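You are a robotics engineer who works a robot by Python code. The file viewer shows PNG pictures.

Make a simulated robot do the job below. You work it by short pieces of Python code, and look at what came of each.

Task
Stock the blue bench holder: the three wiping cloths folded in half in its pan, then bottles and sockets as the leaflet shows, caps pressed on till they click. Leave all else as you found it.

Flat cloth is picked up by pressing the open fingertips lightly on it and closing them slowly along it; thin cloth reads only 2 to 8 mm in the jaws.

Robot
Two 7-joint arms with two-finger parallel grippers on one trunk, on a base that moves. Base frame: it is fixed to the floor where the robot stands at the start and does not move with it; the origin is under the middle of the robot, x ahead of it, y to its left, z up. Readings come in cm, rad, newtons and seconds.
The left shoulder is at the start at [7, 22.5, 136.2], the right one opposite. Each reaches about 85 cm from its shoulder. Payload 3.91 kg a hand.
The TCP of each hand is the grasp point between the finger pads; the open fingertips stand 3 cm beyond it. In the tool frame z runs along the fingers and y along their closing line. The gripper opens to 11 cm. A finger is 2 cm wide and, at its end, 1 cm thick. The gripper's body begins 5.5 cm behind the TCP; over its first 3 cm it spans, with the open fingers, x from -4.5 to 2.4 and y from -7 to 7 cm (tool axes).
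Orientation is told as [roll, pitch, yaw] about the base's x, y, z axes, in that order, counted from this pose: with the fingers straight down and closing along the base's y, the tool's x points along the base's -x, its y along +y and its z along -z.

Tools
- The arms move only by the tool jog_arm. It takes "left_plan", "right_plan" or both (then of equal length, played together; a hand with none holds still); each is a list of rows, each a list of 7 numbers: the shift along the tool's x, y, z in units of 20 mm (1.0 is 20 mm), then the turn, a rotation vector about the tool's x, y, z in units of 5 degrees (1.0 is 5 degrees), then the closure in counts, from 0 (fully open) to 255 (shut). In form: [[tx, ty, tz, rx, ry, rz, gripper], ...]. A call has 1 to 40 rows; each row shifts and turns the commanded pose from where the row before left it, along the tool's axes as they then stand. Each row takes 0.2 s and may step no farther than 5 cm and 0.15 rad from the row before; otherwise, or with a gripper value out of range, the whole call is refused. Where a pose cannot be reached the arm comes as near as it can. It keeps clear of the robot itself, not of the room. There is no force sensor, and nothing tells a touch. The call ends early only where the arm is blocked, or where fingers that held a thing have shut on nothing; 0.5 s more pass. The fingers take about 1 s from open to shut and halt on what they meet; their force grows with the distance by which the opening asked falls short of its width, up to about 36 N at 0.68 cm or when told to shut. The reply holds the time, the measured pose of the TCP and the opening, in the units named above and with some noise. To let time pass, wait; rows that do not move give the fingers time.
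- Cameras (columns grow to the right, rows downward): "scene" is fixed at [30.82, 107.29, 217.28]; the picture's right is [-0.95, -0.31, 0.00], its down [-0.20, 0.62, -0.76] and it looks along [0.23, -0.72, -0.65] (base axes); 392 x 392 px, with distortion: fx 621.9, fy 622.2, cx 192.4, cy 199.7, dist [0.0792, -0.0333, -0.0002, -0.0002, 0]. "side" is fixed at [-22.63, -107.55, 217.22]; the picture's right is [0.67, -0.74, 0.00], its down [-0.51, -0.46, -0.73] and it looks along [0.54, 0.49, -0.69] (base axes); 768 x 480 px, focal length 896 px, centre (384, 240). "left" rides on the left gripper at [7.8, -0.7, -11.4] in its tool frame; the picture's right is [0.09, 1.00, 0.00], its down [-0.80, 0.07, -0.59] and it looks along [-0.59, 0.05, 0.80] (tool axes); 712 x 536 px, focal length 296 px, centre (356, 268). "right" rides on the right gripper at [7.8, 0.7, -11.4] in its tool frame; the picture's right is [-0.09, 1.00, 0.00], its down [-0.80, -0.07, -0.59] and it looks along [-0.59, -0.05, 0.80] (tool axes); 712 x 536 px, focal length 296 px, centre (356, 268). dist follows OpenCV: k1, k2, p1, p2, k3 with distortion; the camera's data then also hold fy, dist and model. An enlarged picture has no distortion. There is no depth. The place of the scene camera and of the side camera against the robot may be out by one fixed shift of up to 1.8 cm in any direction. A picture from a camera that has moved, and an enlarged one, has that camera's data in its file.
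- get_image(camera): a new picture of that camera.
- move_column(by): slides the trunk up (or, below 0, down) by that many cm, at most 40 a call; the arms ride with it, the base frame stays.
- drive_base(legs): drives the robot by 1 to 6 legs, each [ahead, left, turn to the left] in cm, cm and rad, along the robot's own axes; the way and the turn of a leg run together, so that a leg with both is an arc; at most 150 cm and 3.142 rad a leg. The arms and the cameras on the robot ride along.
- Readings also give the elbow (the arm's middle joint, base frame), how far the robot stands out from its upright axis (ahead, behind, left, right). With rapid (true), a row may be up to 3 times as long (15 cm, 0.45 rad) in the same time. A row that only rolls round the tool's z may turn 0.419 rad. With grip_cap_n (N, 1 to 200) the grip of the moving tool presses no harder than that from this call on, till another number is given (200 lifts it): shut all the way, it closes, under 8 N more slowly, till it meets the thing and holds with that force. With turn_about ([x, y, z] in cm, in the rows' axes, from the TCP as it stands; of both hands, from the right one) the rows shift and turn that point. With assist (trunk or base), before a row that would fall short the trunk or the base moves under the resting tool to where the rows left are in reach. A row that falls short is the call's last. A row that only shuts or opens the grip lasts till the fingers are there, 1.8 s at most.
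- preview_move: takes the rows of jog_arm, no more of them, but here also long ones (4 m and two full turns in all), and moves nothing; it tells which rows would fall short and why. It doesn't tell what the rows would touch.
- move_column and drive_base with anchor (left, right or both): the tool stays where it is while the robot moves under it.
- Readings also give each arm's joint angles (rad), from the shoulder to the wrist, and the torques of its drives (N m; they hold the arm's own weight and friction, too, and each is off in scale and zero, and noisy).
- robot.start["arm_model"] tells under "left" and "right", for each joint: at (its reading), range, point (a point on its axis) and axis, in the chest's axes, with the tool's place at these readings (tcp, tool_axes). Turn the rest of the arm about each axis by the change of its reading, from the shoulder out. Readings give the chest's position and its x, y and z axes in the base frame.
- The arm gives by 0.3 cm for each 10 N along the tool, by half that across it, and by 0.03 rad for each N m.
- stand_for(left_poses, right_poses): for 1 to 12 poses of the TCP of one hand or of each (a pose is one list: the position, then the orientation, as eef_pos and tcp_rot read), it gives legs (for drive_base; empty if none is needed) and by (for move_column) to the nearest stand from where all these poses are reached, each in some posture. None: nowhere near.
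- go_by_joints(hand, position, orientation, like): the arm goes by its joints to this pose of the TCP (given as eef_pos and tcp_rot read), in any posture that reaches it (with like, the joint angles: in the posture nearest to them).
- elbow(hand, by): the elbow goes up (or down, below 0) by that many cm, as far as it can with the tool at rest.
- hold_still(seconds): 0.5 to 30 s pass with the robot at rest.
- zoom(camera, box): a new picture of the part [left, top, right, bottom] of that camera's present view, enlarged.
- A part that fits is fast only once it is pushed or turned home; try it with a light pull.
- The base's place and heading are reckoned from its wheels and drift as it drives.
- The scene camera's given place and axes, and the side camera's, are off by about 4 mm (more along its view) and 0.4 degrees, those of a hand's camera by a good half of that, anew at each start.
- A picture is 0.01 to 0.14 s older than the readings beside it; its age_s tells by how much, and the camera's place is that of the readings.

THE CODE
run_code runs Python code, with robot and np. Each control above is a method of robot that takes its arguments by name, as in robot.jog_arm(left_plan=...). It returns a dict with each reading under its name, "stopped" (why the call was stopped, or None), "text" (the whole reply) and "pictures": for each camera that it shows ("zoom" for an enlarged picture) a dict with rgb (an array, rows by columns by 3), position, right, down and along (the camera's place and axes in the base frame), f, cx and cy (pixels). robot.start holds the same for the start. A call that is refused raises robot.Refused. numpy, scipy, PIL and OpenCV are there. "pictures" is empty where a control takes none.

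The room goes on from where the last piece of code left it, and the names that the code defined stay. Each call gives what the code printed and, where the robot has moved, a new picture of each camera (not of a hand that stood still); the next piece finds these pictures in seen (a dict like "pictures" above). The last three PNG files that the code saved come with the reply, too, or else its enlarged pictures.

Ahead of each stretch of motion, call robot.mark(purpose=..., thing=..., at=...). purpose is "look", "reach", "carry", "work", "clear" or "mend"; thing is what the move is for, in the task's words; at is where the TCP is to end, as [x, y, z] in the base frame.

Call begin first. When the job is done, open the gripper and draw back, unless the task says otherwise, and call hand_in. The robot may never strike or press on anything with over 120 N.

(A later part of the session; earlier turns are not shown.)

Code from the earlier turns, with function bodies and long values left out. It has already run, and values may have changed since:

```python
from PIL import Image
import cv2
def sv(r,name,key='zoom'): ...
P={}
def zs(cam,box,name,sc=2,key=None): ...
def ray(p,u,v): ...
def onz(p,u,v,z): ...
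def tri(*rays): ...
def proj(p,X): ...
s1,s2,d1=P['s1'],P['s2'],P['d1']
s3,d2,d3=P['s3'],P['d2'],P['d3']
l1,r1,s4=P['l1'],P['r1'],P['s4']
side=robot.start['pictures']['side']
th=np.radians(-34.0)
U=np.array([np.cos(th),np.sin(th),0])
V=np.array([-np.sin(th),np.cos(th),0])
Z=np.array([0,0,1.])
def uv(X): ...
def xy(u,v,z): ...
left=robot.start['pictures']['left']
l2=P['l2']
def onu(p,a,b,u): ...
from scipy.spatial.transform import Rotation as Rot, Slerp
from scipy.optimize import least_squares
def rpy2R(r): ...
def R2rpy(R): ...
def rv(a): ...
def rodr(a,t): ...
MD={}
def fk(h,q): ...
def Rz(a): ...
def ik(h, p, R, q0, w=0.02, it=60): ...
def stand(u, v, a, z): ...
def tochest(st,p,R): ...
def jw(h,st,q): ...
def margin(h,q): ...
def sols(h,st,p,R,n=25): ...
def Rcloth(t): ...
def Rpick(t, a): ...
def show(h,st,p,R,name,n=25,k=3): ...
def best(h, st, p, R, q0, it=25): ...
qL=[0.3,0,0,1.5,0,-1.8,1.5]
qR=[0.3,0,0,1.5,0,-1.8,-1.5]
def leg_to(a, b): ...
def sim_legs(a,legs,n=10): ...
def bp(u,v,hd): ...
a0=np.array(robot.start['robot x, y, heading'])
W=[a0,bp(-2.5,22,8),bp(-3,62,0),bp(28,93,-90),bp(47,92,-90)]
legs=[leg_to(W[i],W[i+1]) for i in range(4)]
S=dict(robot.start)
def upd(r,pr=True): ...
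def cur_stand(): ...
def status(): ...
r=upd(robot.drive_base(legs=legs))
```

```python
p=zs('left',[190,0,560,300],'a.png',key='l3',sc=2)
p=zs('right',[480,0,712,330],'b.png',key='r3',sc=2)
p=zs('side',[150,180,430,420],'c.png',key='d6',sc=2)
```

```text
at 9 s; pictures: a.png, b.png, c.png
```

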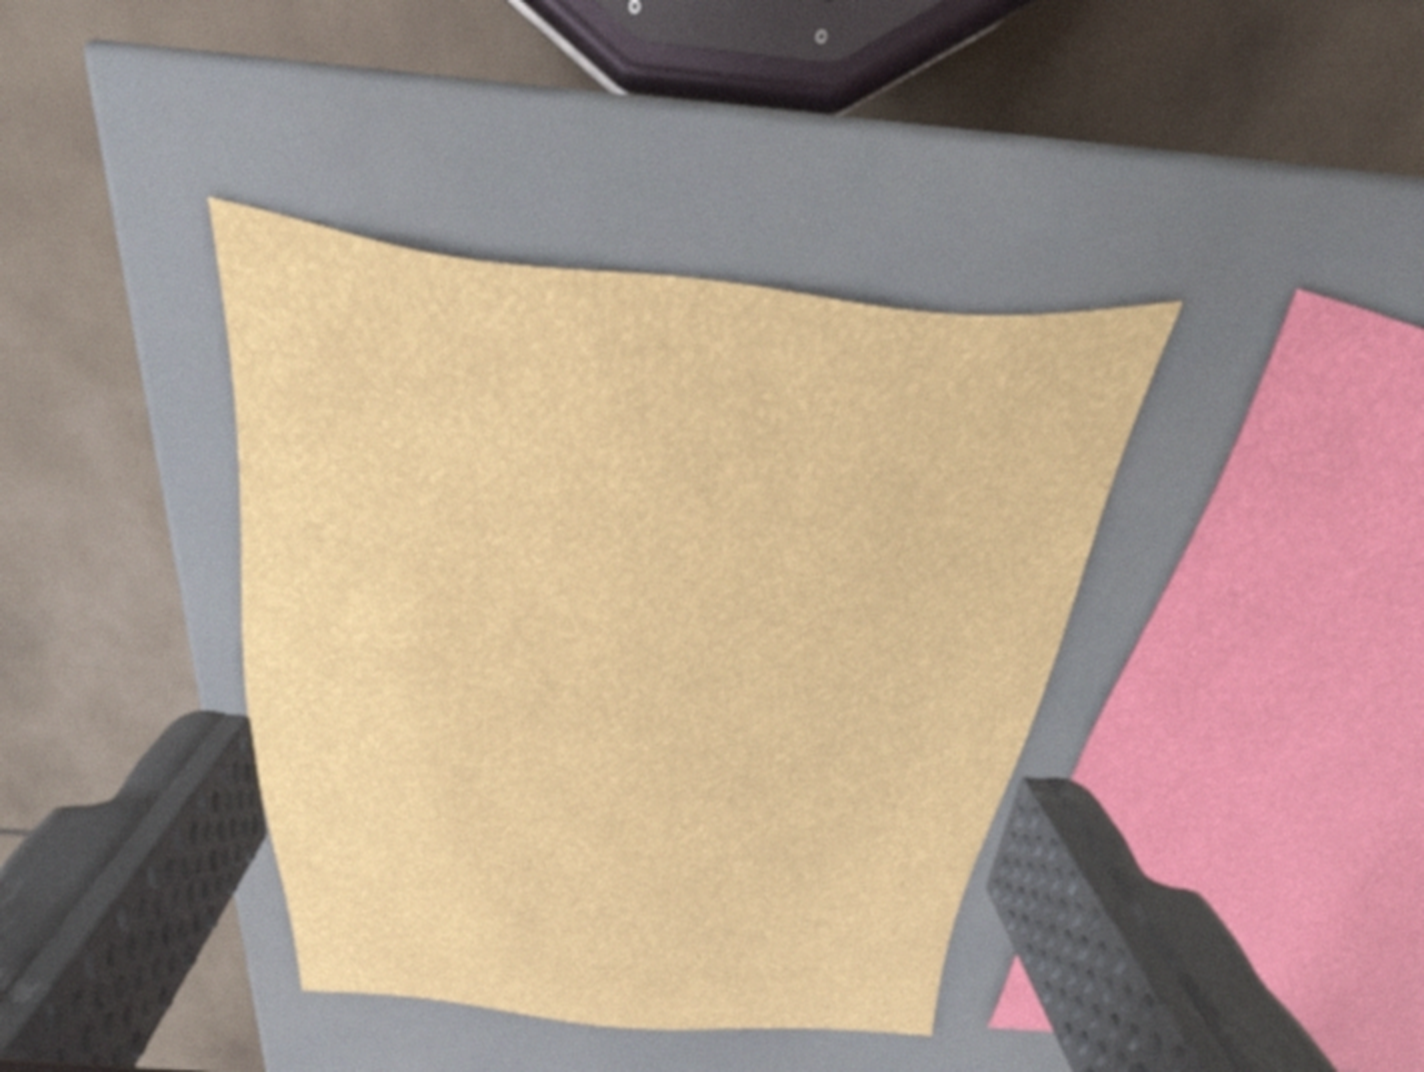

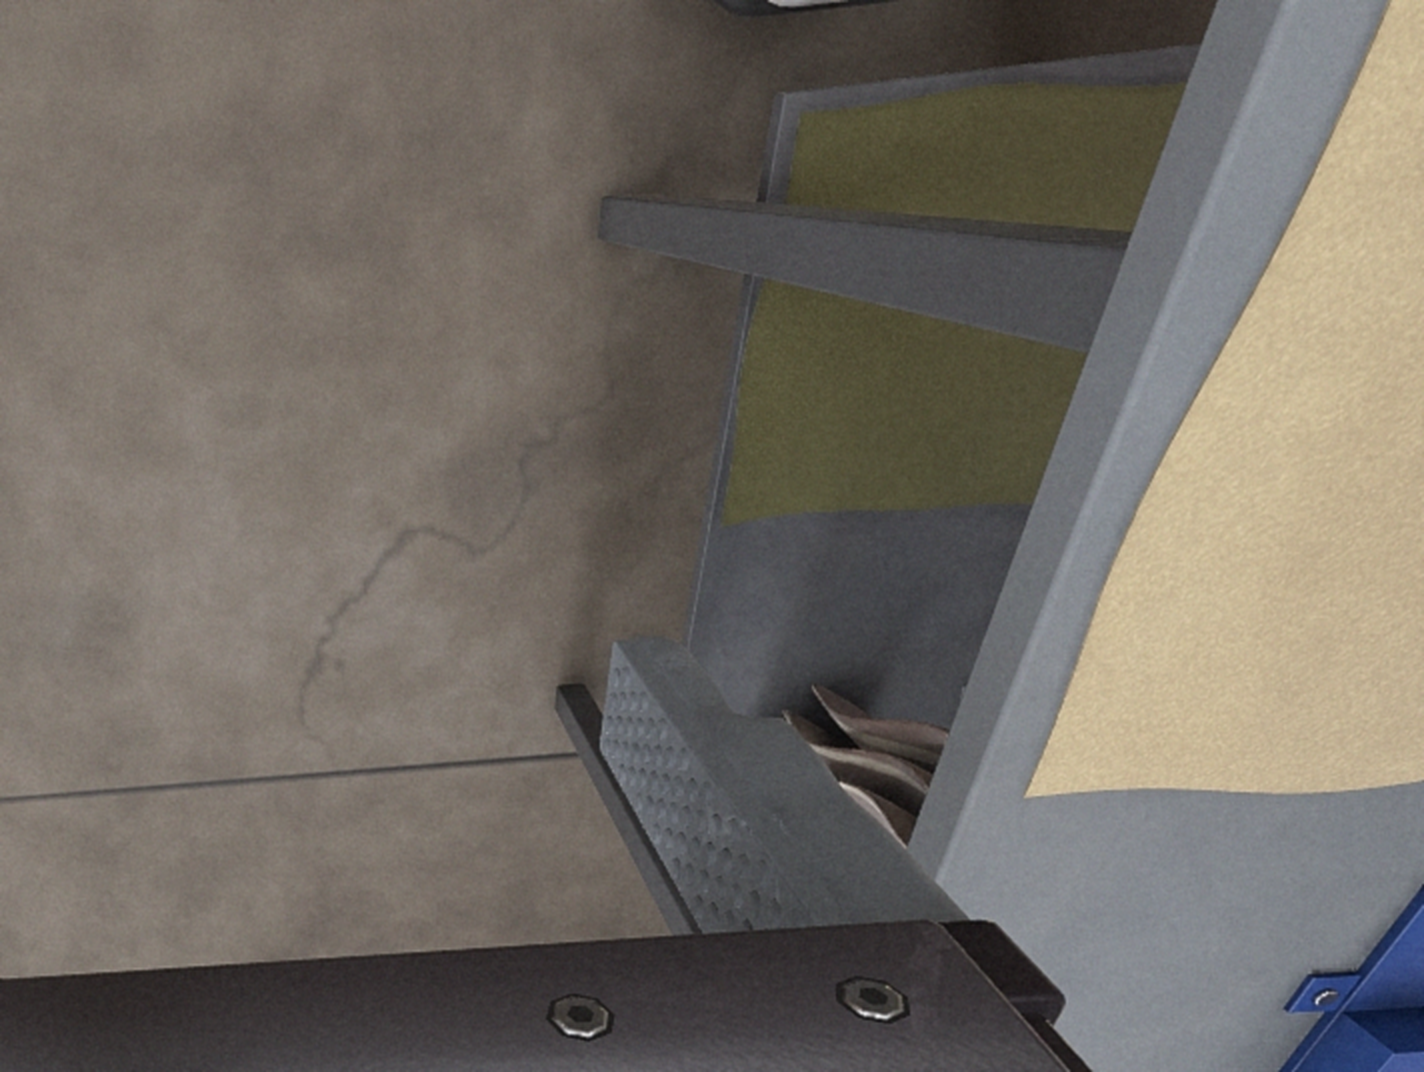

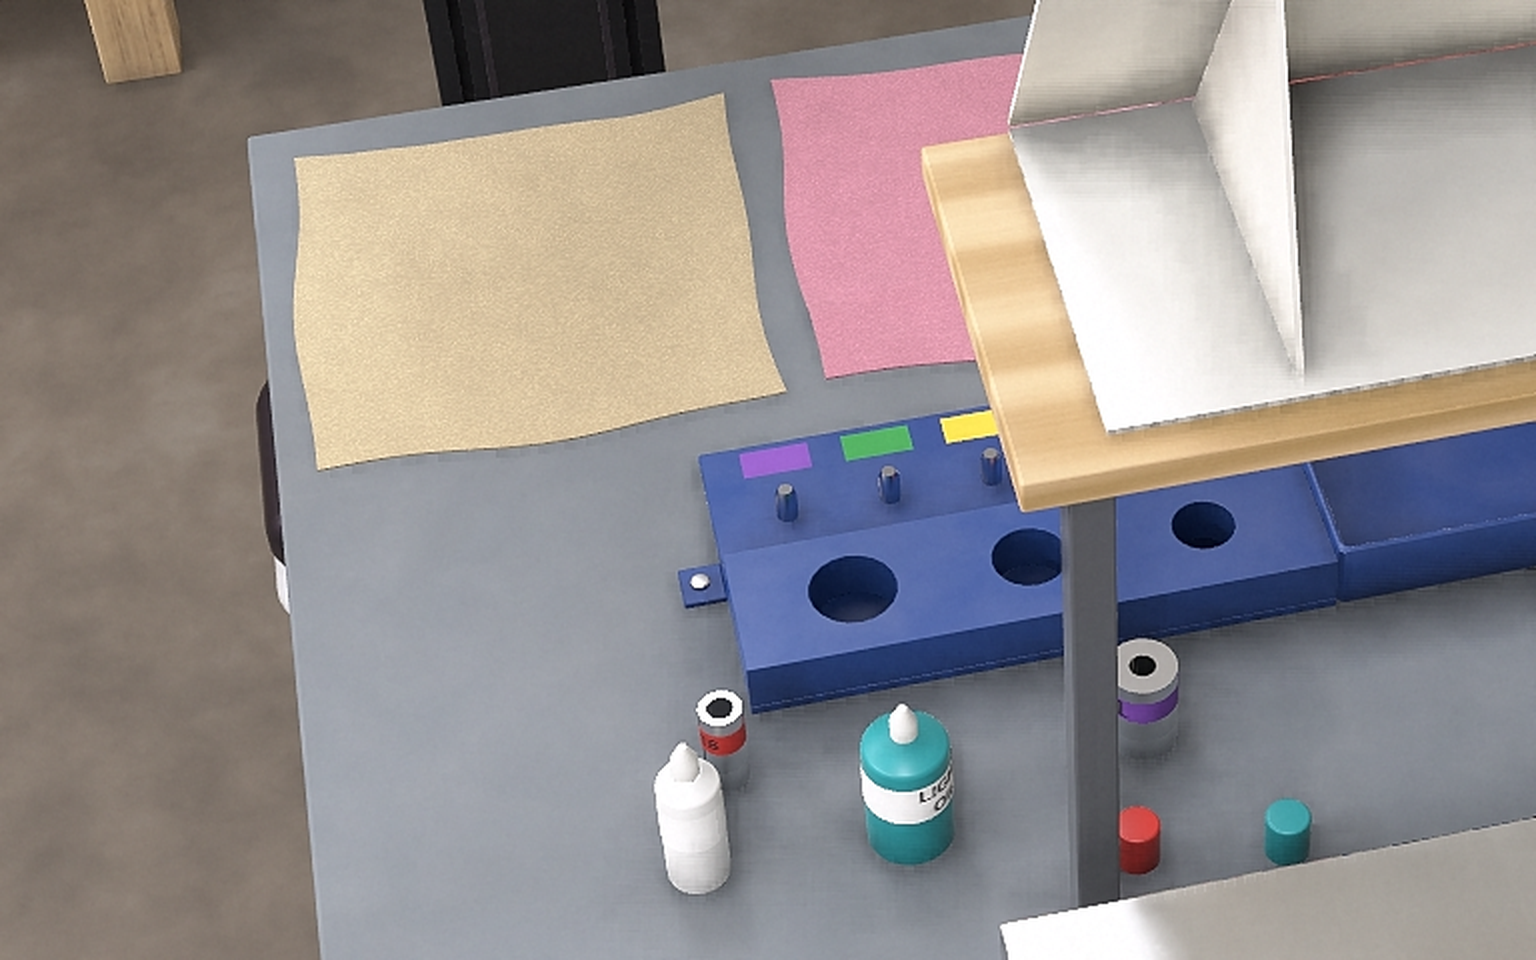

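```python
l3,r3,d6=P['l3'],P['r3'],P['d6']
X,e=tri(ray(l3,302,990),ray(r3,1025,798)); print('corner',uv(X),e)
zc=80.6
Y=[onz(l3,*q,zc) for q in [(208,197),(1183,301),(933,1036),(302,990)]]
for y in Y: print(uv(y))
print([np.linalg.norm(Y[i]-Y[i-1]).round(2) for i in range(4)])
print('pink',uv(onz(l3,1297,289,zc)),uv(onz(l3,989,1028,zc)),'table',uv(onz(l3,88,42,80.4)),uv(onz(l3,1423,180,80.4)))
print('screw',uv(onz(r3,1325,997,80.98)),uv([52.46,-8.99,80.98]))
print('fixed', [uv(onz(d6,*q,79.6)) for q in [(294,158),(724,93),(787,391),(317,469)]])
print('y2 start',uv([64.54,-2.54,80.89]))
for nm,(a,b) in {'wtip':((683,745),None)}.items(): pass
for z in (131,136.2):
    c,C=cur_stand(); st=(np.r_[c[:2],z],C)
    for zz in (83.4,90,100):
        l,ml=best('left',st,xy(43+8.5,47,zz),Rcloth(0),qL); r_,mr=best('right',st,xy(43-8.5,47,zz),Rcloth(0),qR); print(z,zz,l,round(ml,2),r_,round(mr,2))
```

```text
corner [31.67 36.69 80.48] [0.0, 0.0]
[31.59 61.85 80.6 ]
[56.5  62.22 80.6 ]
[56.66 37.   80.6 ]
[31.71 36.78 80.6 ]
[np.float64(25.07), np.float64(24.92), np.float64(25.22), np.float64(24.95)]
pink [59.33 62.78 80.6 ] [58.77 37.64 80.6 ] table [29.16 64.54 80.4 ] [61.47 65.29 80.4 ]
screw [50.17 24.28 80.98] [48.52 21.88 80.98]
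fixed [array([30.68, 58.46, 79.6 ]), array([55.55, 58.18, 79.6 ]), array([55.01, 33.21, 79.6 ]), array([30.09, 33.47, 79.6 ])]
y2 start [54.93 33.98 80.89]
131 83.4 [ 0.16 -0.07 -0.48  1.46  0.13 -1.64  1.91] 0.33 [ 0.05 -0.01 -0.23  1.61  0.03 -1.66 -1.35] 0.35
131 90 [ 0.19 -0.07 -0.49  1.62  0.12 -1.82  1.93] 0.18 [ 0.08 -0.01 -0.23  1.76  0.02 -1.84 -1.35] 0.17
131 100 [ 0.16 -0.2  -0.32  1.83 -0.3  -1.99  2.18] -2.34 [ 0.06 -0.1  -0.13  1.99 -0.21 -1.99 -1.23] -3.29
136.2 83.4 [ 0.17 -0.09 -0.47  1.31  0.14 -1.49  1.89] 0.31 [ 0.06 -0.02 -0.23  1.46  0.04 -1.51 -1.36] 0.38
136.2 90 [ 0.17 -0.07 -0.49  1.5   0.13 -1.68  1.92] 0.33 [ 0.05 -0.01 -0.23  1.64  0.03 -1.7  -1.35] 0.31
136.2 100 [ 0.23 -0.08 -0.49  1.71  0.11 -1.95  1.94] 0.06 [ 0.12 -0.02 -0.23  1.85  0.02 -1.97 -1.34] 0.03
at 9 s; pictures: none, as the robot has not moved
```

```python
org=np.zeros(3)
def uv(X): X=np.array(X,float)-org; return np.array([X@U,X@V,X[2]])
def xy(u,v,z): return org+u*U+v*V+z*Z
def setframe(world_uv,odom_xyz):
    global th,U,V,org
    A=np.array(world_uv,float)[:,:2]; B=np.array(odom_xyz,float)[:,:2]; a=A-A.mean(0); b=B-B.mean(0)
    th=np.arctan2((a[:,0]*b[:,1]-a[:,1]*b[:,0]).sum(),(a*b).sum())
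    U=np.array([np.cos(th),np.sin(th),0]); V=np.array([-np.sin(th),np.cos(th),0])
    org=np.r_[B.mean(0),0]-A.mean(0)[0]*U-A.mean(0)[1]*V
    print('th %.2f'%np.degrees(th),'org',org,'res',[np.round(uv(x)[:2]-w[:2],2).tolist() for x,w in zip(odom_xyz,A)])
setframe([(28.16,62.24),(30.22,34.95),(30.73,59.94),(55.15,34.5),(48.52,21.88)],[onz(l3,88,42,80.4),Y[3],Y[0],Y[2],onz(r3,1325,997,80.98)])
print([uv(y) for y in Y],uv(onz(l3,1423,180,80.4)))
CMD={}
def meas(h): return np.array(S[h+'_eef_pos'],float),rpy2R(S[h+'_tcp_rot'])
GW={'left':11.0,'right':11.0}
def cnt(w): return float(np.clip(round(255*(1-w/11)),0,255))
def sync(*hs):
    for h in hs or ('left','right'): CMD[h]=meas(h)
def rows_from(h,poses,ws):
    p,R=CMD[h]; rows=[]
    for (p2,R2),w in zip(poses,ws):
        rows.append([float(x) for x in np.r_[R.T@(p2-p)/2,np.degrees(Rot.from_matrix(R.T@R2).as_rotvec())/5,cnt(w)]]); p,R=p2,R2
    return rows
from scipy.interpolate import PchipInterpolator
def plan(way,vmax=4.0,wmax=0.125,ease=True,nmin=2):
    # way: {hand:[(p,R,w),...]} same number of waypoints; smooth joint timing
    hs=list(way); K=len(way[hs[0]]); full={h:[(CMD[h][0],CMD[h][1],GW[h])]+list(way[h]) for h in hs}
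    seg=[max(max(np.linalg.norm(full[h][k+1][0]-full[h][k][0])/vmax,Rot.from_matrix(full[h][k][1].T@full[h][k+1][1]).magnitude()/wmax) for h in hs)+1e-3 for k in range(K)]
    T=np.r_[0,np.cumsum(seg)]; n=max(nmin,int(np.ceil(T[-1]+(2 if ease else 0))))
    while True:
        wt=np.ones(n)
        if ease and n>=4: wt[0]=0.45; wt[-1]=0.3; wt[-2]=0.7; wt[1]=min(wt[1],0.85)
        s=np.cumsum(wt)/wt.sum()*T[-1]; s[-1]=T[-1]; out={}; ok=True
        for h in hs:
            Pp=PchipInterpolator(T,np.array([f[0] for f in full[h]]))(s)
            Rr=Slerp(T,Rot.from_matrix([f[1] for f in full[h]]))(s).as_matrix(); W=np.interp(s,T,[f[2] for f in full[h]])
            out[h]=(list(zip(Pp,Rr)),W); rr=np.array(rows_from(h,*out[h]))
            if np.linalg.norm(rr[:,:3],axis=1).max()*2>4.9 or np.radians(np.linalg.norm(rr[:,3:6],axis=1).max()*5)>0.147: ok=False
        if ok: return out
        n+=1
def run(pl,pr=True,**kw):
    args={h+'_plan':rows_from(h,*pl[h]) for h in pl}
    r=upd(robot.jog_arm(**args,**kw))
    for h in pl:
        CMD[h]=pl[h][0][-1]; GW[h]=float(pl[h][1][-1]); p,R=meas(h)
        if pr: print(h,len(pl[h][0]),'rows; uv',uv(p),'err',uv(p)-uv(CMD[h][0]),'rot err',np.degrees(Rot.from_matrix(R@CMD[h][1].T).as_rotvec()),'w',S[h+'_width'],'elb',uv(S[h+'_elbow']).round(0))
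    ex=[l for l in r['text'].split('\n') if not any(l.startswith(k) for k in ('clock','left_','right_','trunk travel','robot x','stands out','chest '))]
    if ex: print(ex)
    return r
def prev(pl):
    r=robot.preview_move(**{h+'_plan':rows_from(h,*pl[h]) for h in pl}); print(r['text']); return r
sync()
def cloth_poses(C,half=8.5,shift=0):
    # C: corners front-right, front-left, back-left, back-right (odom)
    a=(C[0]+C[3])/2; b=(C[1]+C[2])/2; d=(b-a); d[2]=0; d/=np.linalg.norm(d); m=(a+b)/2+shift*d
    R=np.c_[-d,np.cross(-Z,-d),-Z]
    return m+half*d,m-half*d,R
pL,pR,Rc=cloth_poses(Y); print(uv(pL),uv(pR))
def atz(p,z): return np.r_[p[:2],z]
pl=plan({'left':[(atz(pL,96),Rc,4.6)]}); prev(pl)
```

```text
th -32.91 org [2.58 0.02 0.  ] res [[0.07, 0.31], [0.04, -0.2], [-0.12, -0.13], [0.06, -0.0], [-0.05, 0.02]]
[array([30.61, 59.81, 80.6 ]), array([55.53, 59.72, 80.6 ]), array([55.21, 34.5 , 80.6 ]), array([30.26, 34.75, 80.6 ])] [60.55 62.69 80.4 ]
[51.4  47.13 80.6 ] [34.4  47.25 80.6 ]
every row is in reach
at 9 s; pictures: scene, side
```

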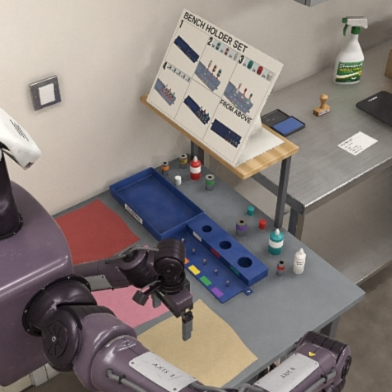

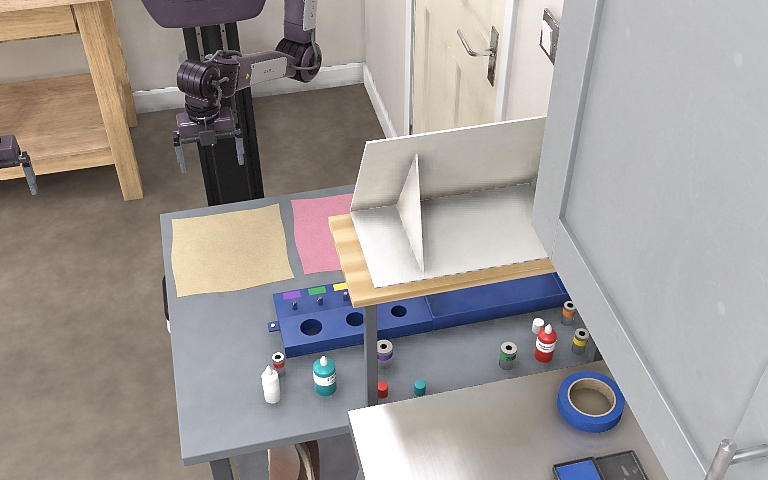

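```python
robot.mark(purpose='reach',thing='yellow wiping cloth',at=atz(pL,96).tolist())
run(pl)
tgt=atz(pR,97)-2.5*U
robot.mark(purpose='reach',thing='yellow wiping cloth',at=tgt.tolist())
c,C=cur_stand(); q,m=best('right',(c,C),tgt,Rc,qR); print(q,m)
r=upd(robot.go_by_joints(hand='right',position=tgt.tolist(),orientation=R2rpy(Rc).tolist(),like=q.tolist())); print(r['text'][-200:]); status()
```

```text
left 15 rows; uv [51.43 47.18 96.04] err [0.02 0.04 0.04] rot err [ 0.    0.   -0.09] w 4.7 elb [ 70.  76. 107.]
["left joints allow a turn about the tool's z of: [1.396, -1.571]"]
[ 0.01 -0.   -0.21  1.89  0.01 -1.9  -1.37] 0.10676989258683922
 heading: [91.02, 50.2, -2.151]
stands out: [50.0, 26.0, 30.0, 28.0]
chest position: [90.91, 50.14, 136.16]
chest axes: [[-0.5476, -0.8367, -0.003], [0.8367, -0.5476, 0.0003], [-0.0019, -0.0024, 1.0]]
t 18.2 base uv [46.99 90.18] hd -90.3 chest z 136.16
left uv [51.51 47.24 96.07] rpy [0.002, 0.0, -0.583] w 4.7 elb [ 70.  76. 107.] q [ 0.2   0.08 -0.69  1.74  0.62 -1.9   1.65]
right uv [31.87 47.32 97.  ] rpy [0.0, -0.003, -0.585] w 11.0 elb [ 25.  82. 106.] q [ 0.   -0.01 -0.2   1.91 -0.02 -1.9  -1.35]
at 18 s; pictures: scene, right, left, side
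```

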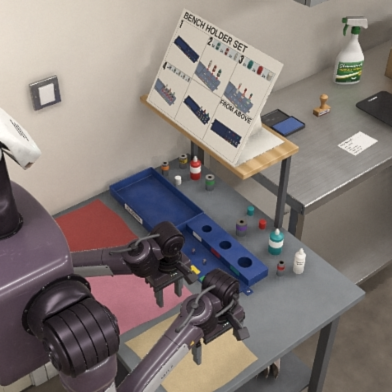

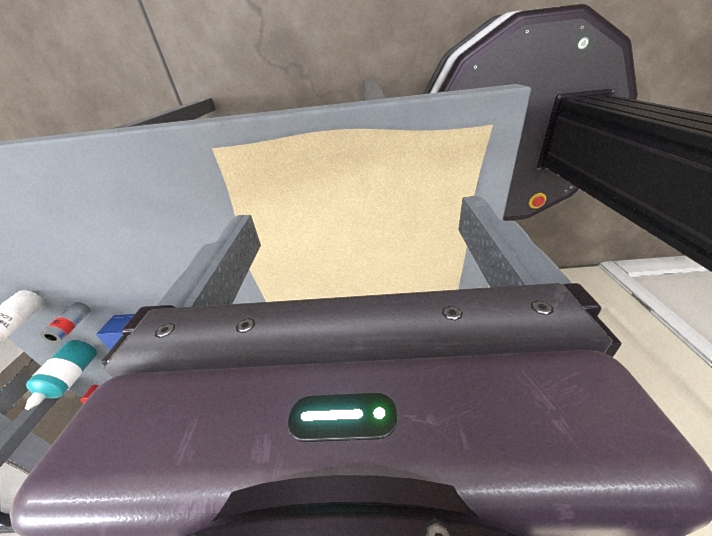

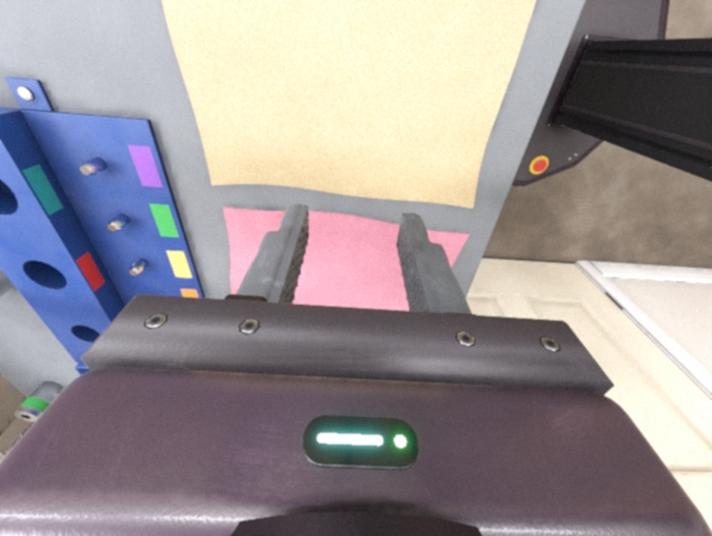

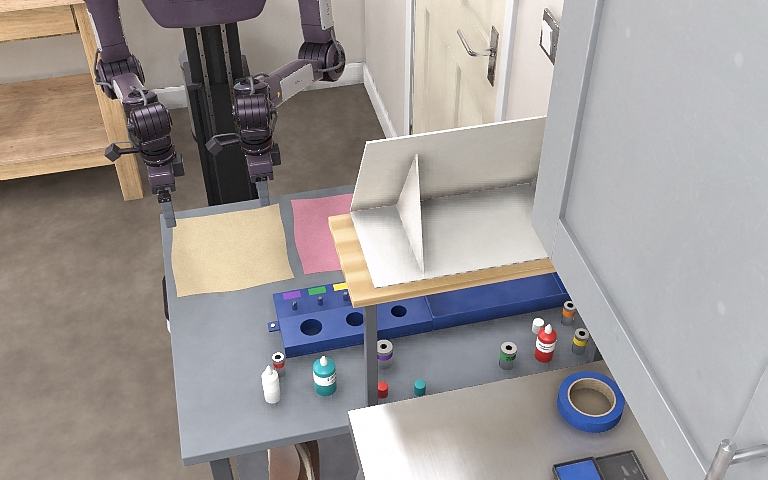

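```python
p=zs('left',[190,100,510,260],'a.png',key='l4',sc=2)
p=zs('right',[200,70,540,230],'b.png',key='r4',sc=2)
p=zs('left',[0,60,240,360],'c.png',key='l4b',sc=2)
```

```text
at 18 s; pictures: a.png, b.png, c.png
```

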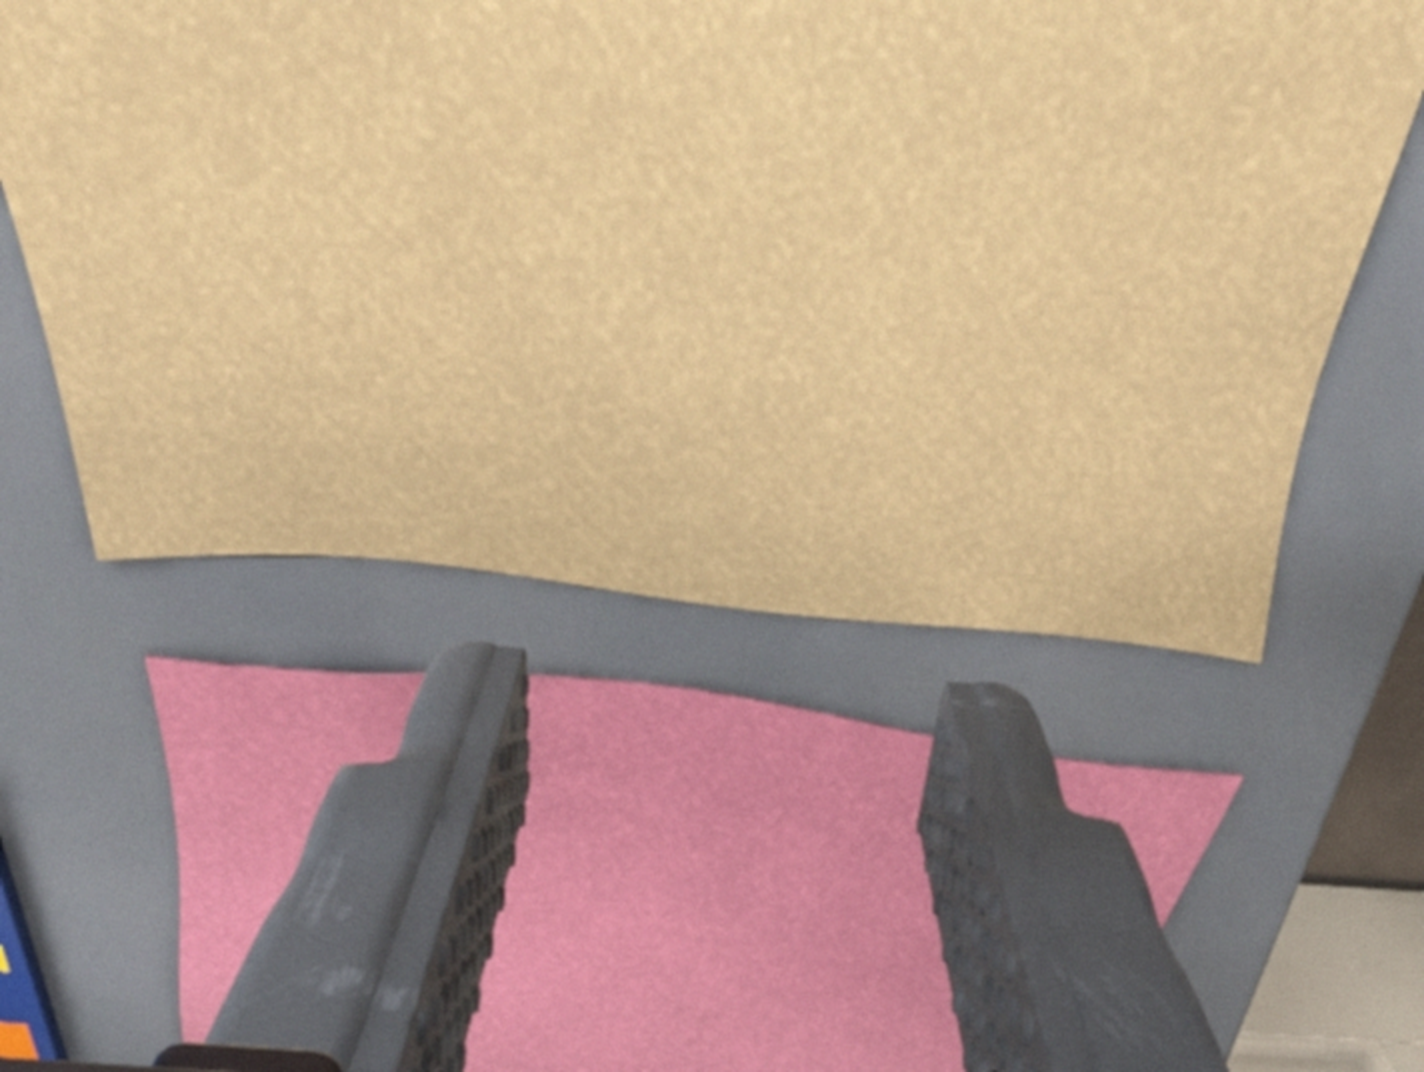

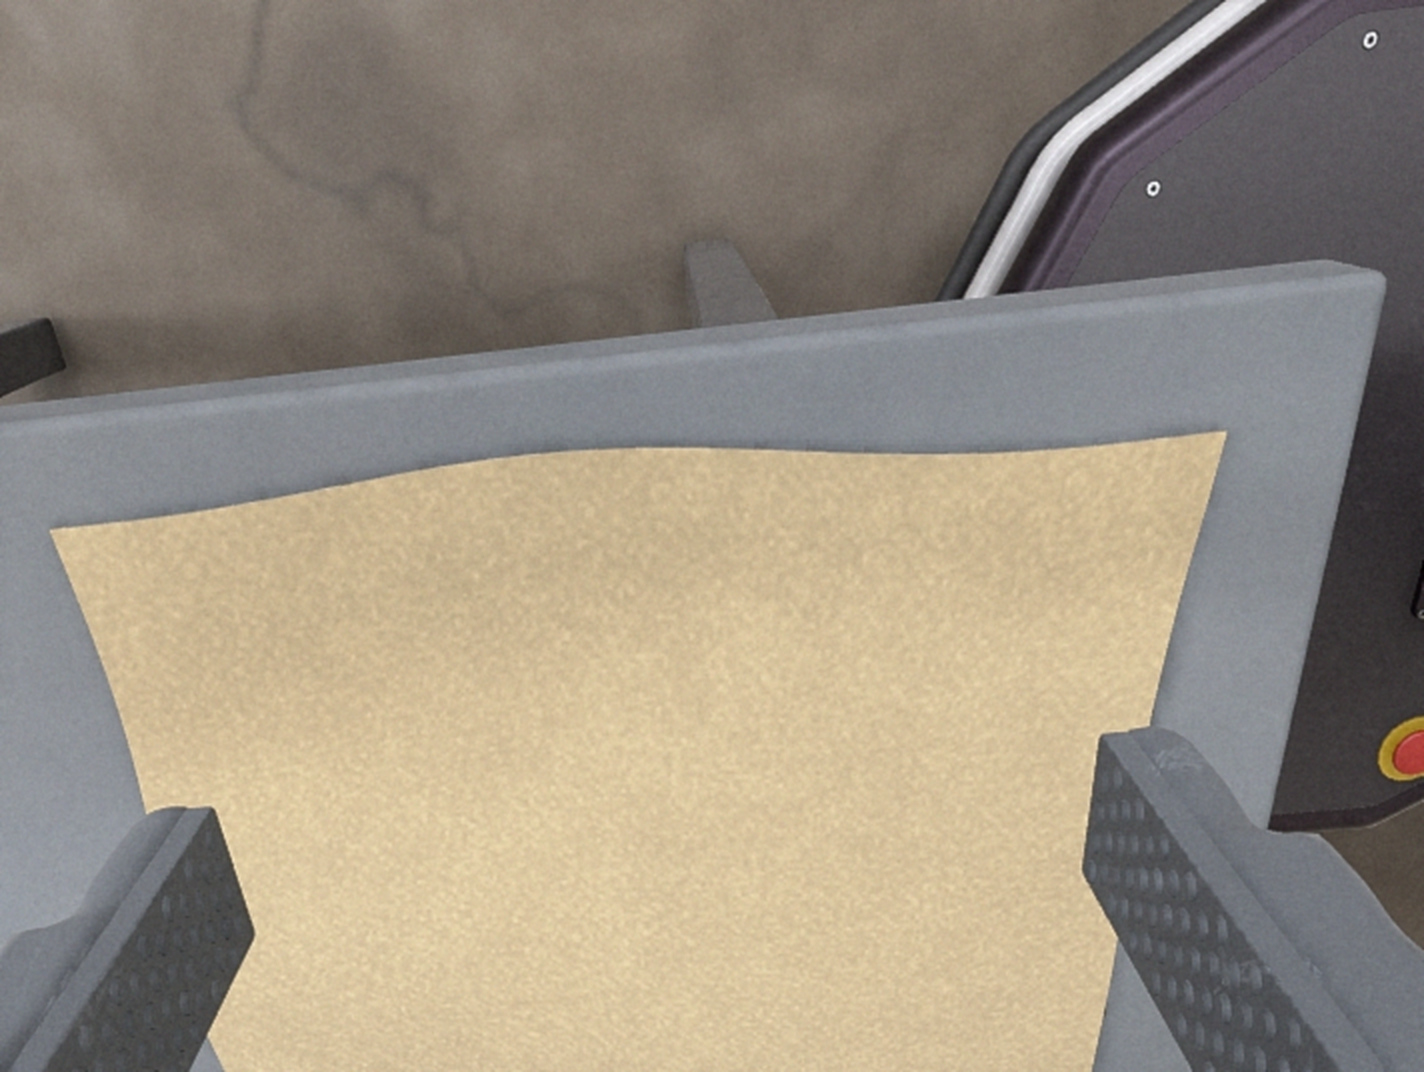

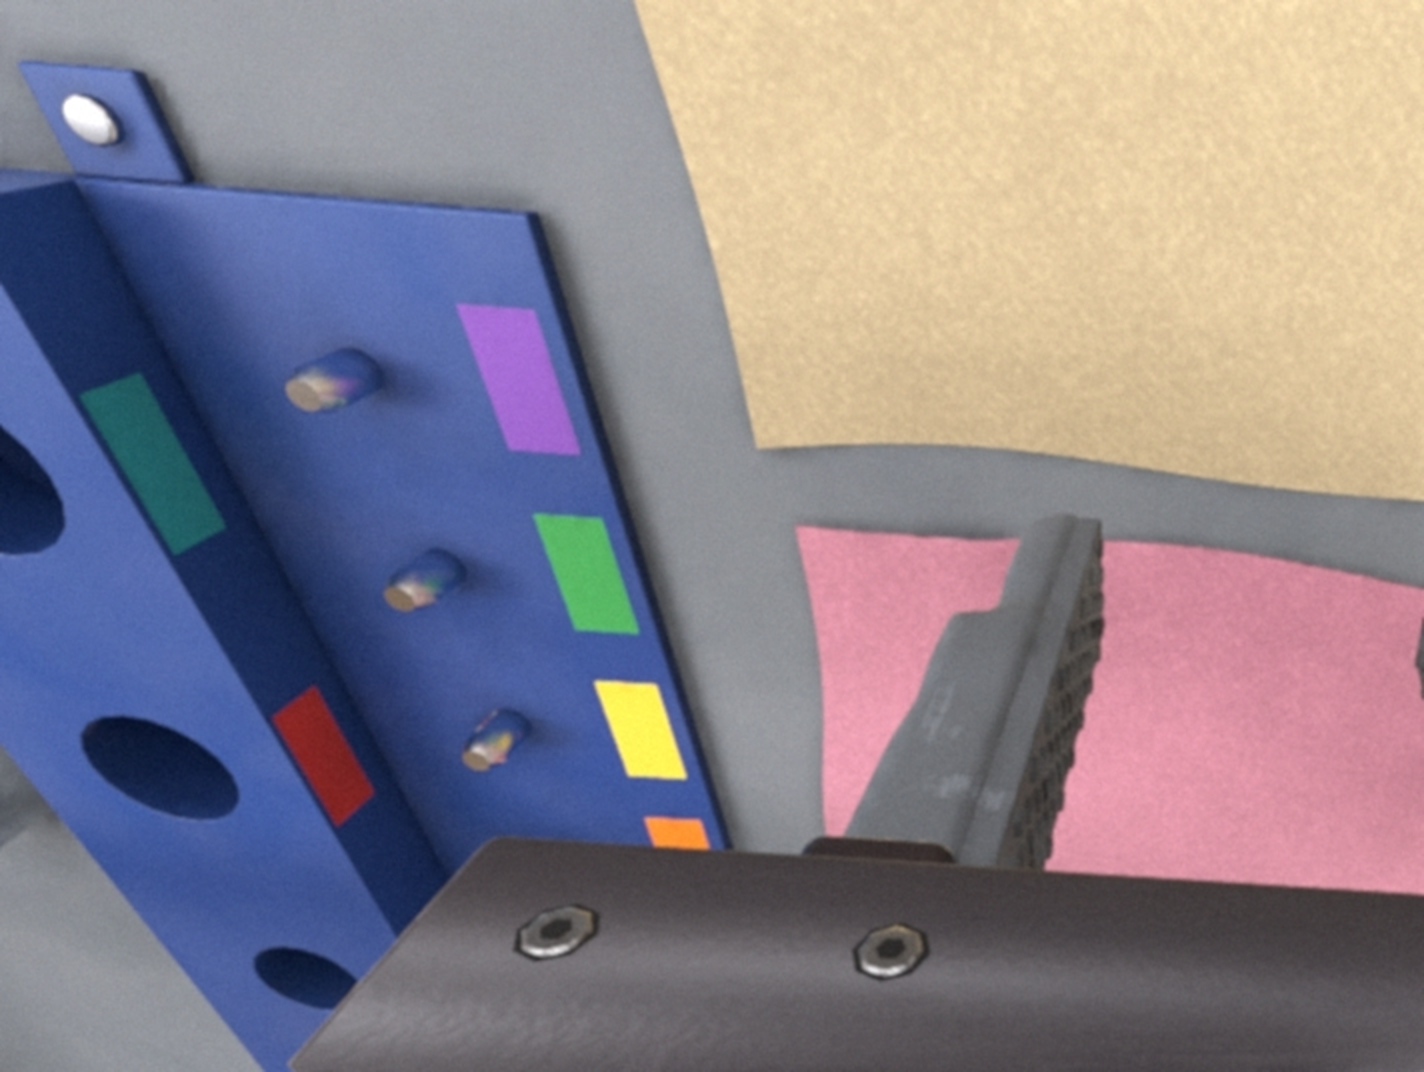

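```python
l4,r4,l4b=P['l4'],P['r4'],P['l4b']
Y2=[]
for nm,rs in {'fr':[ray(l3,208,197),ray(r4,1227,431)],'fl':[ray(l3,1183,301),ray(l4,1261,662)],'bl':[ray(l3,933,1036),ray(l4,97,560)],'br':[ray(l3,302,990),ray(r4,50,529),ray(r3,1025,798)],'pinkf':[ray(l3,1297,289),ray(l4,1243,775)],'pinkb':[ray(l3,989,1028),ray(l4,146,656)],'screw':[ray(r3,1325,997),ray(l4b,90,119)]}.items():
    X,e=tri(*rs); print(nm,uv(X),e); Y2.append(X)
for h,p_,w in (('left',l4,4.7),('right',r4,11.0)):
    p0,R=meas(h)
    print(h,[proj(p_,p0+R@np.array([x,s*w/2,3.0])).round(0).tolist() for s in(-1,1) for x in (1,-1)])
```

```text
fr [30.54 59.67 80.05] [0.16, 0.16]
fl [55.86 59.68 79.63] [0.09, 0.09]
bl [55.73 33.33 79.15] [0.09, 0.09]
br [30.15 34.57 80.46] [0.06, 0.16, 0.11]
pinkf [58.82 60.2  79.58] [0.08, 0.08]
pinkb [57.93 34.01 79.23] [0.07, 0.07]
screw [48.48 21.72 81.11] [0.22, 0.22]
left [[543.0, 649.0], [543.0, 795.0], [937.0, 681.0], [909.0, 823.0]]
right [[217.0, 822.0], [260.0, 953.0], [1087.0, 752.0], [1069.0, 892.0]]
at 18 s; pictures: none, as the robot has not moved
```

```python
for i in range(3):
    r=robot.get_image(camera='left'); p=r['pictures']['left']; print([np.array(p[k]).round(4).tolist() for k in('position','along','right')], [k for k in r if k!='pictures'])
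r=robot.zoom(camera='left',box=[0,0,100,100]); p=r['pictures']['zoom']; print([np.array(p[k]).round(4).tolist() for k in('position','along','right')],p['f'],p['cx'],p['cy']); print(r['text'])
print(S['left_eef_pos'],S['left_tcp_rot'])
```

```text
[[64.67, 15.44, 107.53], [0.5229, -0.2813, -0.8046], [0.4745, 0.8802, 0.0007]] ['stopped', 'text', 'taken']
[[64.67, 15.44, 107.53], [0.5229, -0.2813, -0.8046], [0.4745, 0.8802, 0.0007]] ['stopped', 'text', 'taken']
[[64.67, 15.44, 107.53], [0.5229, -0.2813, -0.8046], [0.4745, 0.8802, 0.0007]] ['stopped', 'text', 'taken']
[[64.67, 15.44, 107.53], [0.5229, -0.2813, -0.8046], [0.4745, 0.8802, 0.0007]] 1585.4 1908.2 1436.5
5.36 times; it has an f, cx and cy of its own
[71.49, 11.7, 96.07] [0.002, 0.0, -0.583]
at 18 s; pictures: 043_zoom.png
```

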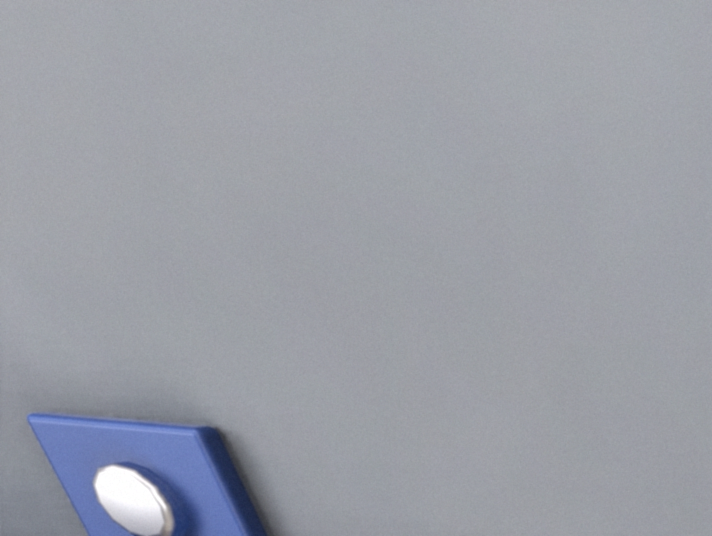

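```python
def ray0(p,u,v):
    sc=p.get('sc',1); u=(u+0.5)/sc; v=(v+0.5)/sc
    x=(u-p['cx'])/p['f']; y=(v-p['cy'])/p.get('fy',p['f'])
    if p.get('dist') is not None: x,y=cv2.undistortPoints(np.array([[[x,y]]],float),np.eye(3),np.array(p['dist'],float))[0,0]
    return np.array([x,y])
def camRT(p):
    M=np.c_[p['right'],p['down'],p['along']]; a,_,b=np.linalg.svd(M); return np.array(p['position'],float),a@b
OBS=[]  # (cam,stand,poseid,pic,name,xy,sig)
def add(cam,stand_,pid,p,d,sig=1.5):
    for n,q in d.items(): OBS.append((cam,stand_,pid,camRT(p),n,ray0(p,*q),sig/(p['f']*p.get('sc',1))))
add('scene',0,'sc',s1,{'green':(521,322),'yellow':(288,137),'orange':(130,199),'redtip':(394,143),'wcap':(242,325),'panBR':(469,629)})
add('side',0,'sd',d1,{'green':(413,281),'yellow':(647,235),'orange':(609,145),'redtip':(542,208),'wcap':(508,198),'panBR':(171,184),'tcap':(128,395),'holeW':(61,163)},1)
add('scene',0,'sc',s2,{'tcap':(331,86),'rcap':(408,172),'holeW':(44,220),'holeR':(165,326),'screw':(315,626),'plateFR':(146,707),'holeT':(293,439),'blockFR':(319,556),'blockBR':(447,477),'tab1':(311,656),'tab2':(349,631),'tealtip':(505,222),'redsock':(532,440),'purple':(272,174),'peg5':(181,564),'peg4':(104,492),'peg3':(29,423)})
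add('scene',0,'sc',s3,{'yfl':(560,892),'ybl':(929,677),'pfr':(520,862),'pbr':(895,659),'pfl':(309,583),'pbl':(667,411)},2)
add('side',0,'sd',d6,{'yfr':(294,158),'yfl':(724,93),'ybl':(787,391),'ybr':(317,469),'pfr':(771,80),'pbr':(825,378),'screw':(700,580),'holeT':(852,589),'holeW':(1203,525),'plateFR':(698,455),'blockBR':(750,670),'redsock':(719,708),'wtip':(683,746),'tealtip':(903,708),'purple':(1141,665),'tcap':(1288,817),'rcap':(1137,825),'peg5':(785,489),'peg4':(889,470),'peg3':(990,453),'tab1':(678,571),'tab2':(684,604)})
add('left',0,'L0',l1,{'screw':(973,708),'plateFR':(1210,889),'holeT':(633,852),'blockFR':(897,783),'tab1':(1034,698),'tab2':(958,650),'wtip':(87,348)},2)
add('left',0,'L0',l2,{'ybr':(828,589),'yfr':(1085,843)})
add('right',0,'R0',r1,{'screw':(1200,605),'plateFR':(1323,768),'holeT':(914,780),'blockFR':(1214,677),'blockBR':(1032,539),'tab1':(1250,593),'tab2':(1197,552),'wtip':(1189,275),'tealtip':(699,706),'redsock':(1070,438),'ybl':(1209,930),'pbr':(1145,977),'peg5':(1141,828),'peg4':(966,952)},2)
add('left',1,'L1',l3,{'yfr':(208,197),'yfl':(1183,301),'ybl':(933,1036),'ybr':(302,990),'pfr':(1297,289),'pbr':(989,1028)})
add('right',1,'R1',r3,{'ybr':(1025,798),'screw':(1325,997)})
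add('left',1,'L2',l4,{'yfl':(1261,662),'ybl':(97,560),'pfr':(1243,775),'pbr':(146,656)})
add('left',1,'L2',l4b,{'screw':(90,119),'plateFR':(527,213),'tab1':(134,70),'tab2':(20,63),'peg5':(303,396),'peg4':(400,599),'peg3':(476,758),'holeR':(160,767)},2)
add('right',1,'R2',r4,{'yfr':(1227,431),'ybr':(50,529)})
FING=[]
def addf(h,p,a,b):
    p0,R=meas(h); o,M=camRT(p); FING.append((h,M.T@(p0+R@np.array([1,0,3.0])-o),(ray0(p,*a),ray0(p,*b)),M.T@R[:,1]))
addf('left',l4,(525,649),(948,684)); addf('right',r4,(213,809),(1100,737))
CAMS=['left','right','scene','side']
def bundle(verbose=True,flat=('yfr','yfl','ybl','ybr','pfr','pbr','pfl','pbl')):
    names=sorted({o[4] for o in OBS}); pids=sorted({o[2] for o in OBS if o[0] in('left','right')}); sts=sorted({o[1] for o in OBS}-{0})
    def unpack(x):
        i=24; cam=dict(zip(CAMS,x[:24].reshape(4,6))); st={0:np.zeros(3)}; st.update(zip(sts,x[i:i+3*len(sts)].reshape(-1,3))); i+=3*len(sts)
        pp=dict(zip(pids,x[i:i+6*len(pids)].reshape(-1,6))); i+=6*len(pids); pt=dict(zip(names,x[i:].reshape(-1,3))); return cam,st,pp,pt
    def res(x,split=False):
        cam,st,pp,pt=unpack(x); r=[]
        Rc={c:rv(cam[c][3:]) for c in cam}; Rp={k:rv(pp[k][3:]) for k in pp}; Rs={k:Rz(st[k][2]) for k in st}
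        for c,s_,pid,(o,M),n,q,sg in OBS:
            X=Rs[s_]@pt[n]+np.r_[st[s_][:2],0]; d=M.T@(X-o)
            if pid in pp: d=Rp[pid].T@(d-pp[pid][:3])
            d=Rc[c].T@(d-cam[c][:3]); r+=list((d[:2]/d[2]-q)/sg)
        n0=len(r)
        for h,d0,(qa,qb),yy in FING:
            d=Rc[h].T@(d0-cam[h][:3]); y_=Rc[h].T@yy; na=np.cross(np.r_[qa,1],np.r_[qb,1]); na/=np.linalg.norm(na)
            ts=[np.linalg.lstsq(np.c_[np.r_[q_,1],-y_],d,rcond=None)[0][1] for q_ in(qa,qb)]
            r+=[d@na/0.08,(ts[0]+ts[1])/2/0.03,y_@na/0.004]
        for c in CAMS:
            hand=c in('left','right'); r+=list(cam[c][:3]/(0.2 if hand else 1.0))+list(cam[c][3:]/(0.004 if hand else 0.007))
        for k in pp: r+=list(pp[k][:3]/0.05)+list(pp[k][3:]/0.001)
        zs_=np.array([pt[n][2] for n in flat if n in pt]); r+=list((zs_-zs_.mean())/0.03)
        for n in names: r+=list((pt[n]-X0[n])/30)
        return (np.array(r),n0) if split else np.array(r)
    X0={}
    for n in names:
        rs=[(o[3][0],(lambda d:d/np.linalg.norm(d))(o[3][1]@np.r_[o[5],1])) for o in OBS if o[4]==n]
        if len({o[2] for o in OBS if o[4]==n})>1: X0[n]=tri(*rs)[0]
        else: o,d=rs[0]; X0[n]=o+d*(81-o[2])/d[2]
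    x0=np.r_[np.zeros(24+3*len(sts)+6*len(pids)),np.concatenate([X0[n] for n in names])]
    s=least_squares(res,x0,loss='soft_l1',f_scale=2,x_scale='jac',max_nfev=40); cam,st,pp,pt=unpack(s.x); r,n0=res(s.x,True)
    if verbose:
        print('rms',np.sqrt((r[:n0]**2).mean()).round(2),'fing',r[n0:n0+3*len(FING)])
        for o,e in zip(OBS,r[:n0].reshape(-1,2)):
            if np.abs(e).max()>2.5: print('  out',o[2],o[4],e)
        for c in cam: print(c,cam[c][:3],np.degrees(cam[c][3:]))
        print({k:(v[:2].round(2).tolist(),round(np.degrees(v[2]),2)) for k,v in st.items()})
    return cam,st,pp,pt
CAM,STS,PP,PT=bundle()
U0=np.array([np.cos(np.radians(-34)),np.sin(np.radians(-34)),0]); V0=np.cross(Z,U0)
def uv0(X): return np.array([X@U0,X@V0,X[2]])
for n in PT: print(n,uv0(PT[n]))
```

```text
rms 0.47 fing [-0.57  0.41 -0.53 -0.43  0.43  0.19]
left [ 0.05 -0.14  0.33] [-0.33 -0.08  0.08]
right [-0.02  0.21  0.08] [ 0.09 -0.08 -0.04]
scene [-1.2  -0.15 -0.93] [-0.11  0.1   0.03]
side [ 0.34 -0.83  0.42] [ 0.25 -0.12  0.05]
{0: ([0.0, 0.0], np.float64(0.0)), 1: ([2.15, -0.82], np.float64(1.41))}
blockBR [49.98 13.35 83.41]
blockFR [49.98 21.09 83.44]
green [91.57  1.46 85.17]
holeR [64.87 17.18 83.45]
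holeT [55.85 17.25 83.47]
holeW [73.85 17.18 83.54]
orange [107.19   8.91  85.26]
panBR [79.97 13.41 84.01]
pbl [82.38 34.23 80.32]
pbr [57.52 35.3  80.3 ]
peg3 [64.59 25.53 82.6 ]
peg4 [59.24 25.56 82.63]
peg5 [53.85 25.56 82.62]
pfl [83.66 59.32 80.32]
pfr [58.71 60.42 80.32]
plateFR [49.96 30.84 80.59]
purple [68.29  7.68 85.14]
rcap [66.32  0.39 82.52]
redsock [48.22  9.99 85.05]
redtip [99.32  1.68 89.38]
screw [48.73 22.12 80.74]
tab1 [47.77 23.27 80.41]
tab2 [47.79 20.93 80.38]
tcap [73.3  -0.82 82.58]
tealtip [56.22  4.48 89.22]
wcap [100.56   8.34  82.71]
wtip [46.05  4.67 89.25]
ybl [55.33 34.75 80.35]
ybr [30.38 35.12 80.32]
yellow [106.57   1.42  85.25]
yfl [55.85 59.94 80.32]
yfr [30.99 60.24 80.32]
at 18 s; pictures: none, as the robot has not moved
```

```python
def campose(p,cam):
    o,M=camRT(p); return o+M@CAM[cam][:3],M@rv(CAM[cam][3:])
def zs(cam,box,name,sc=2,key=None):
    r=robot.zoom(camera=cam,box=box); p=dict(r['pictures']['zoom']); p['cam']=cam
    im=Image.fromarray(p['rgb']); im=im.resize((im.width*sc,im.height*sc),Image.LANCZOS)
    if name: im.save(name)
    p['sc']=sc; p['big']=np.array(im)
    if cam in('left','right'): p['tool']=meas(cam)
    if key: P[key]=p
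    return p
def ray(p,u,v):
    o,M=campose(p,p['cam']); d=M@np.r_[ray0(p,u,v),1]; return o,d/np.linalg.norm(d)
def proj(p,X):
    o,M=campose(p,p['cam']); d=M.T@(np.array(X,float)-o); sc=p.get('sc',1); x,y=d[:2]/d[2]
    if p.get('dist') is not None:
        k1,k2,p1,p2,k3=p['dist']; r2=x*x+y*y; g=1+k1*r2+k2*r2*r2; x,y=x*g,y*g
    return np.array([(x*p['f']+p['cx'])*sc-0.5,(y*p.get('fy',p['f'])+p['cy'])*sc-0.5])
for k,p in P.items(): p['cam']={'s':'scene','d':'side','l':'left','r':'right','g':'scene'}[k[0]]
P['g2']['cam']='side'
def useframe(s):
    global th,U,V,org
    th=np.radians(-34)+s[2]; U=Rz(s[2])@U0; V=Rz(s[2])@V0; org=np.r_[s[:2],0]
useframe(STS[1]); W={n:uv0(PT[n]) for n in PT}
Y=[xy(*W[n]) for n in('yfr','yfl','ybl','ybr')]
pL,pR,Rc=cloth_poses(Y); print(uv(pL),uv(pR))
robot.mark(purpose='reach',thing='yellow wiping cloth',at=atz(pL,83.3).tolist())
upd(robot.move_column(by=-5)); sync()
pl=plan({'left':[(atz(pL,87),Rc,4.6),(atz(pL,83.9),Rc,4.6)],'right':[(atz(pR,87),Rc,4.6),(atz(pR,83.9),Rc,4.6)]},vmax=1.8)
run(pl); status(); print(S['left_joint torques'],S['right_joint torques'])
```

```text
[51.64 47.4  80.33] [34.64 47.62 80.33]
left 7 rows; uv [51.65 47.38 83.92] err [ 0.02 -0.02  0.02] rot err [ 0.1  -0.06 -0.17] w 4.7 elb [ 68.  79. 102.]
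right 7 rows; uv [34.61 47.6  83.82] err [-0.03 -0.03 -0.08] rot err [0.16 0.03 0.35] w 4.62 elb [ 25.  83. 101.]
["left joints allow a turn about the tool's z of: [1.92, -2.094]", "right joints allow a turn about the tool's z of: [1.047, -2.618]"]
t 21.3 base uv [47.4  90.85] hd -90.7 chest z 131.23
left uv [51.65 47.38 83.92] rpy [0.002, 0.0, -0.585] w 4.7 elb [ 68.  79. 102.] q [ 0.13 -0.01 -0.6   1.55  0.61 -1.68  1.56]
right uv [34.61 47.6  83.82] rpy [0.002, 0.002, -0.576] w 4.62 elb [ 25.  83. 101.] q [-0.01  0.   -0.27  1.68 -0.02 -1.67 -1.28]
[13.05, -3.79, -0.83, 11.97, 0.16, -0.01, 0.12] [5.76, -2.01, -0.13, 9.64, 0.02, 0.08, 0.03]
at 21 s; pictures: scene, right, left, side
```

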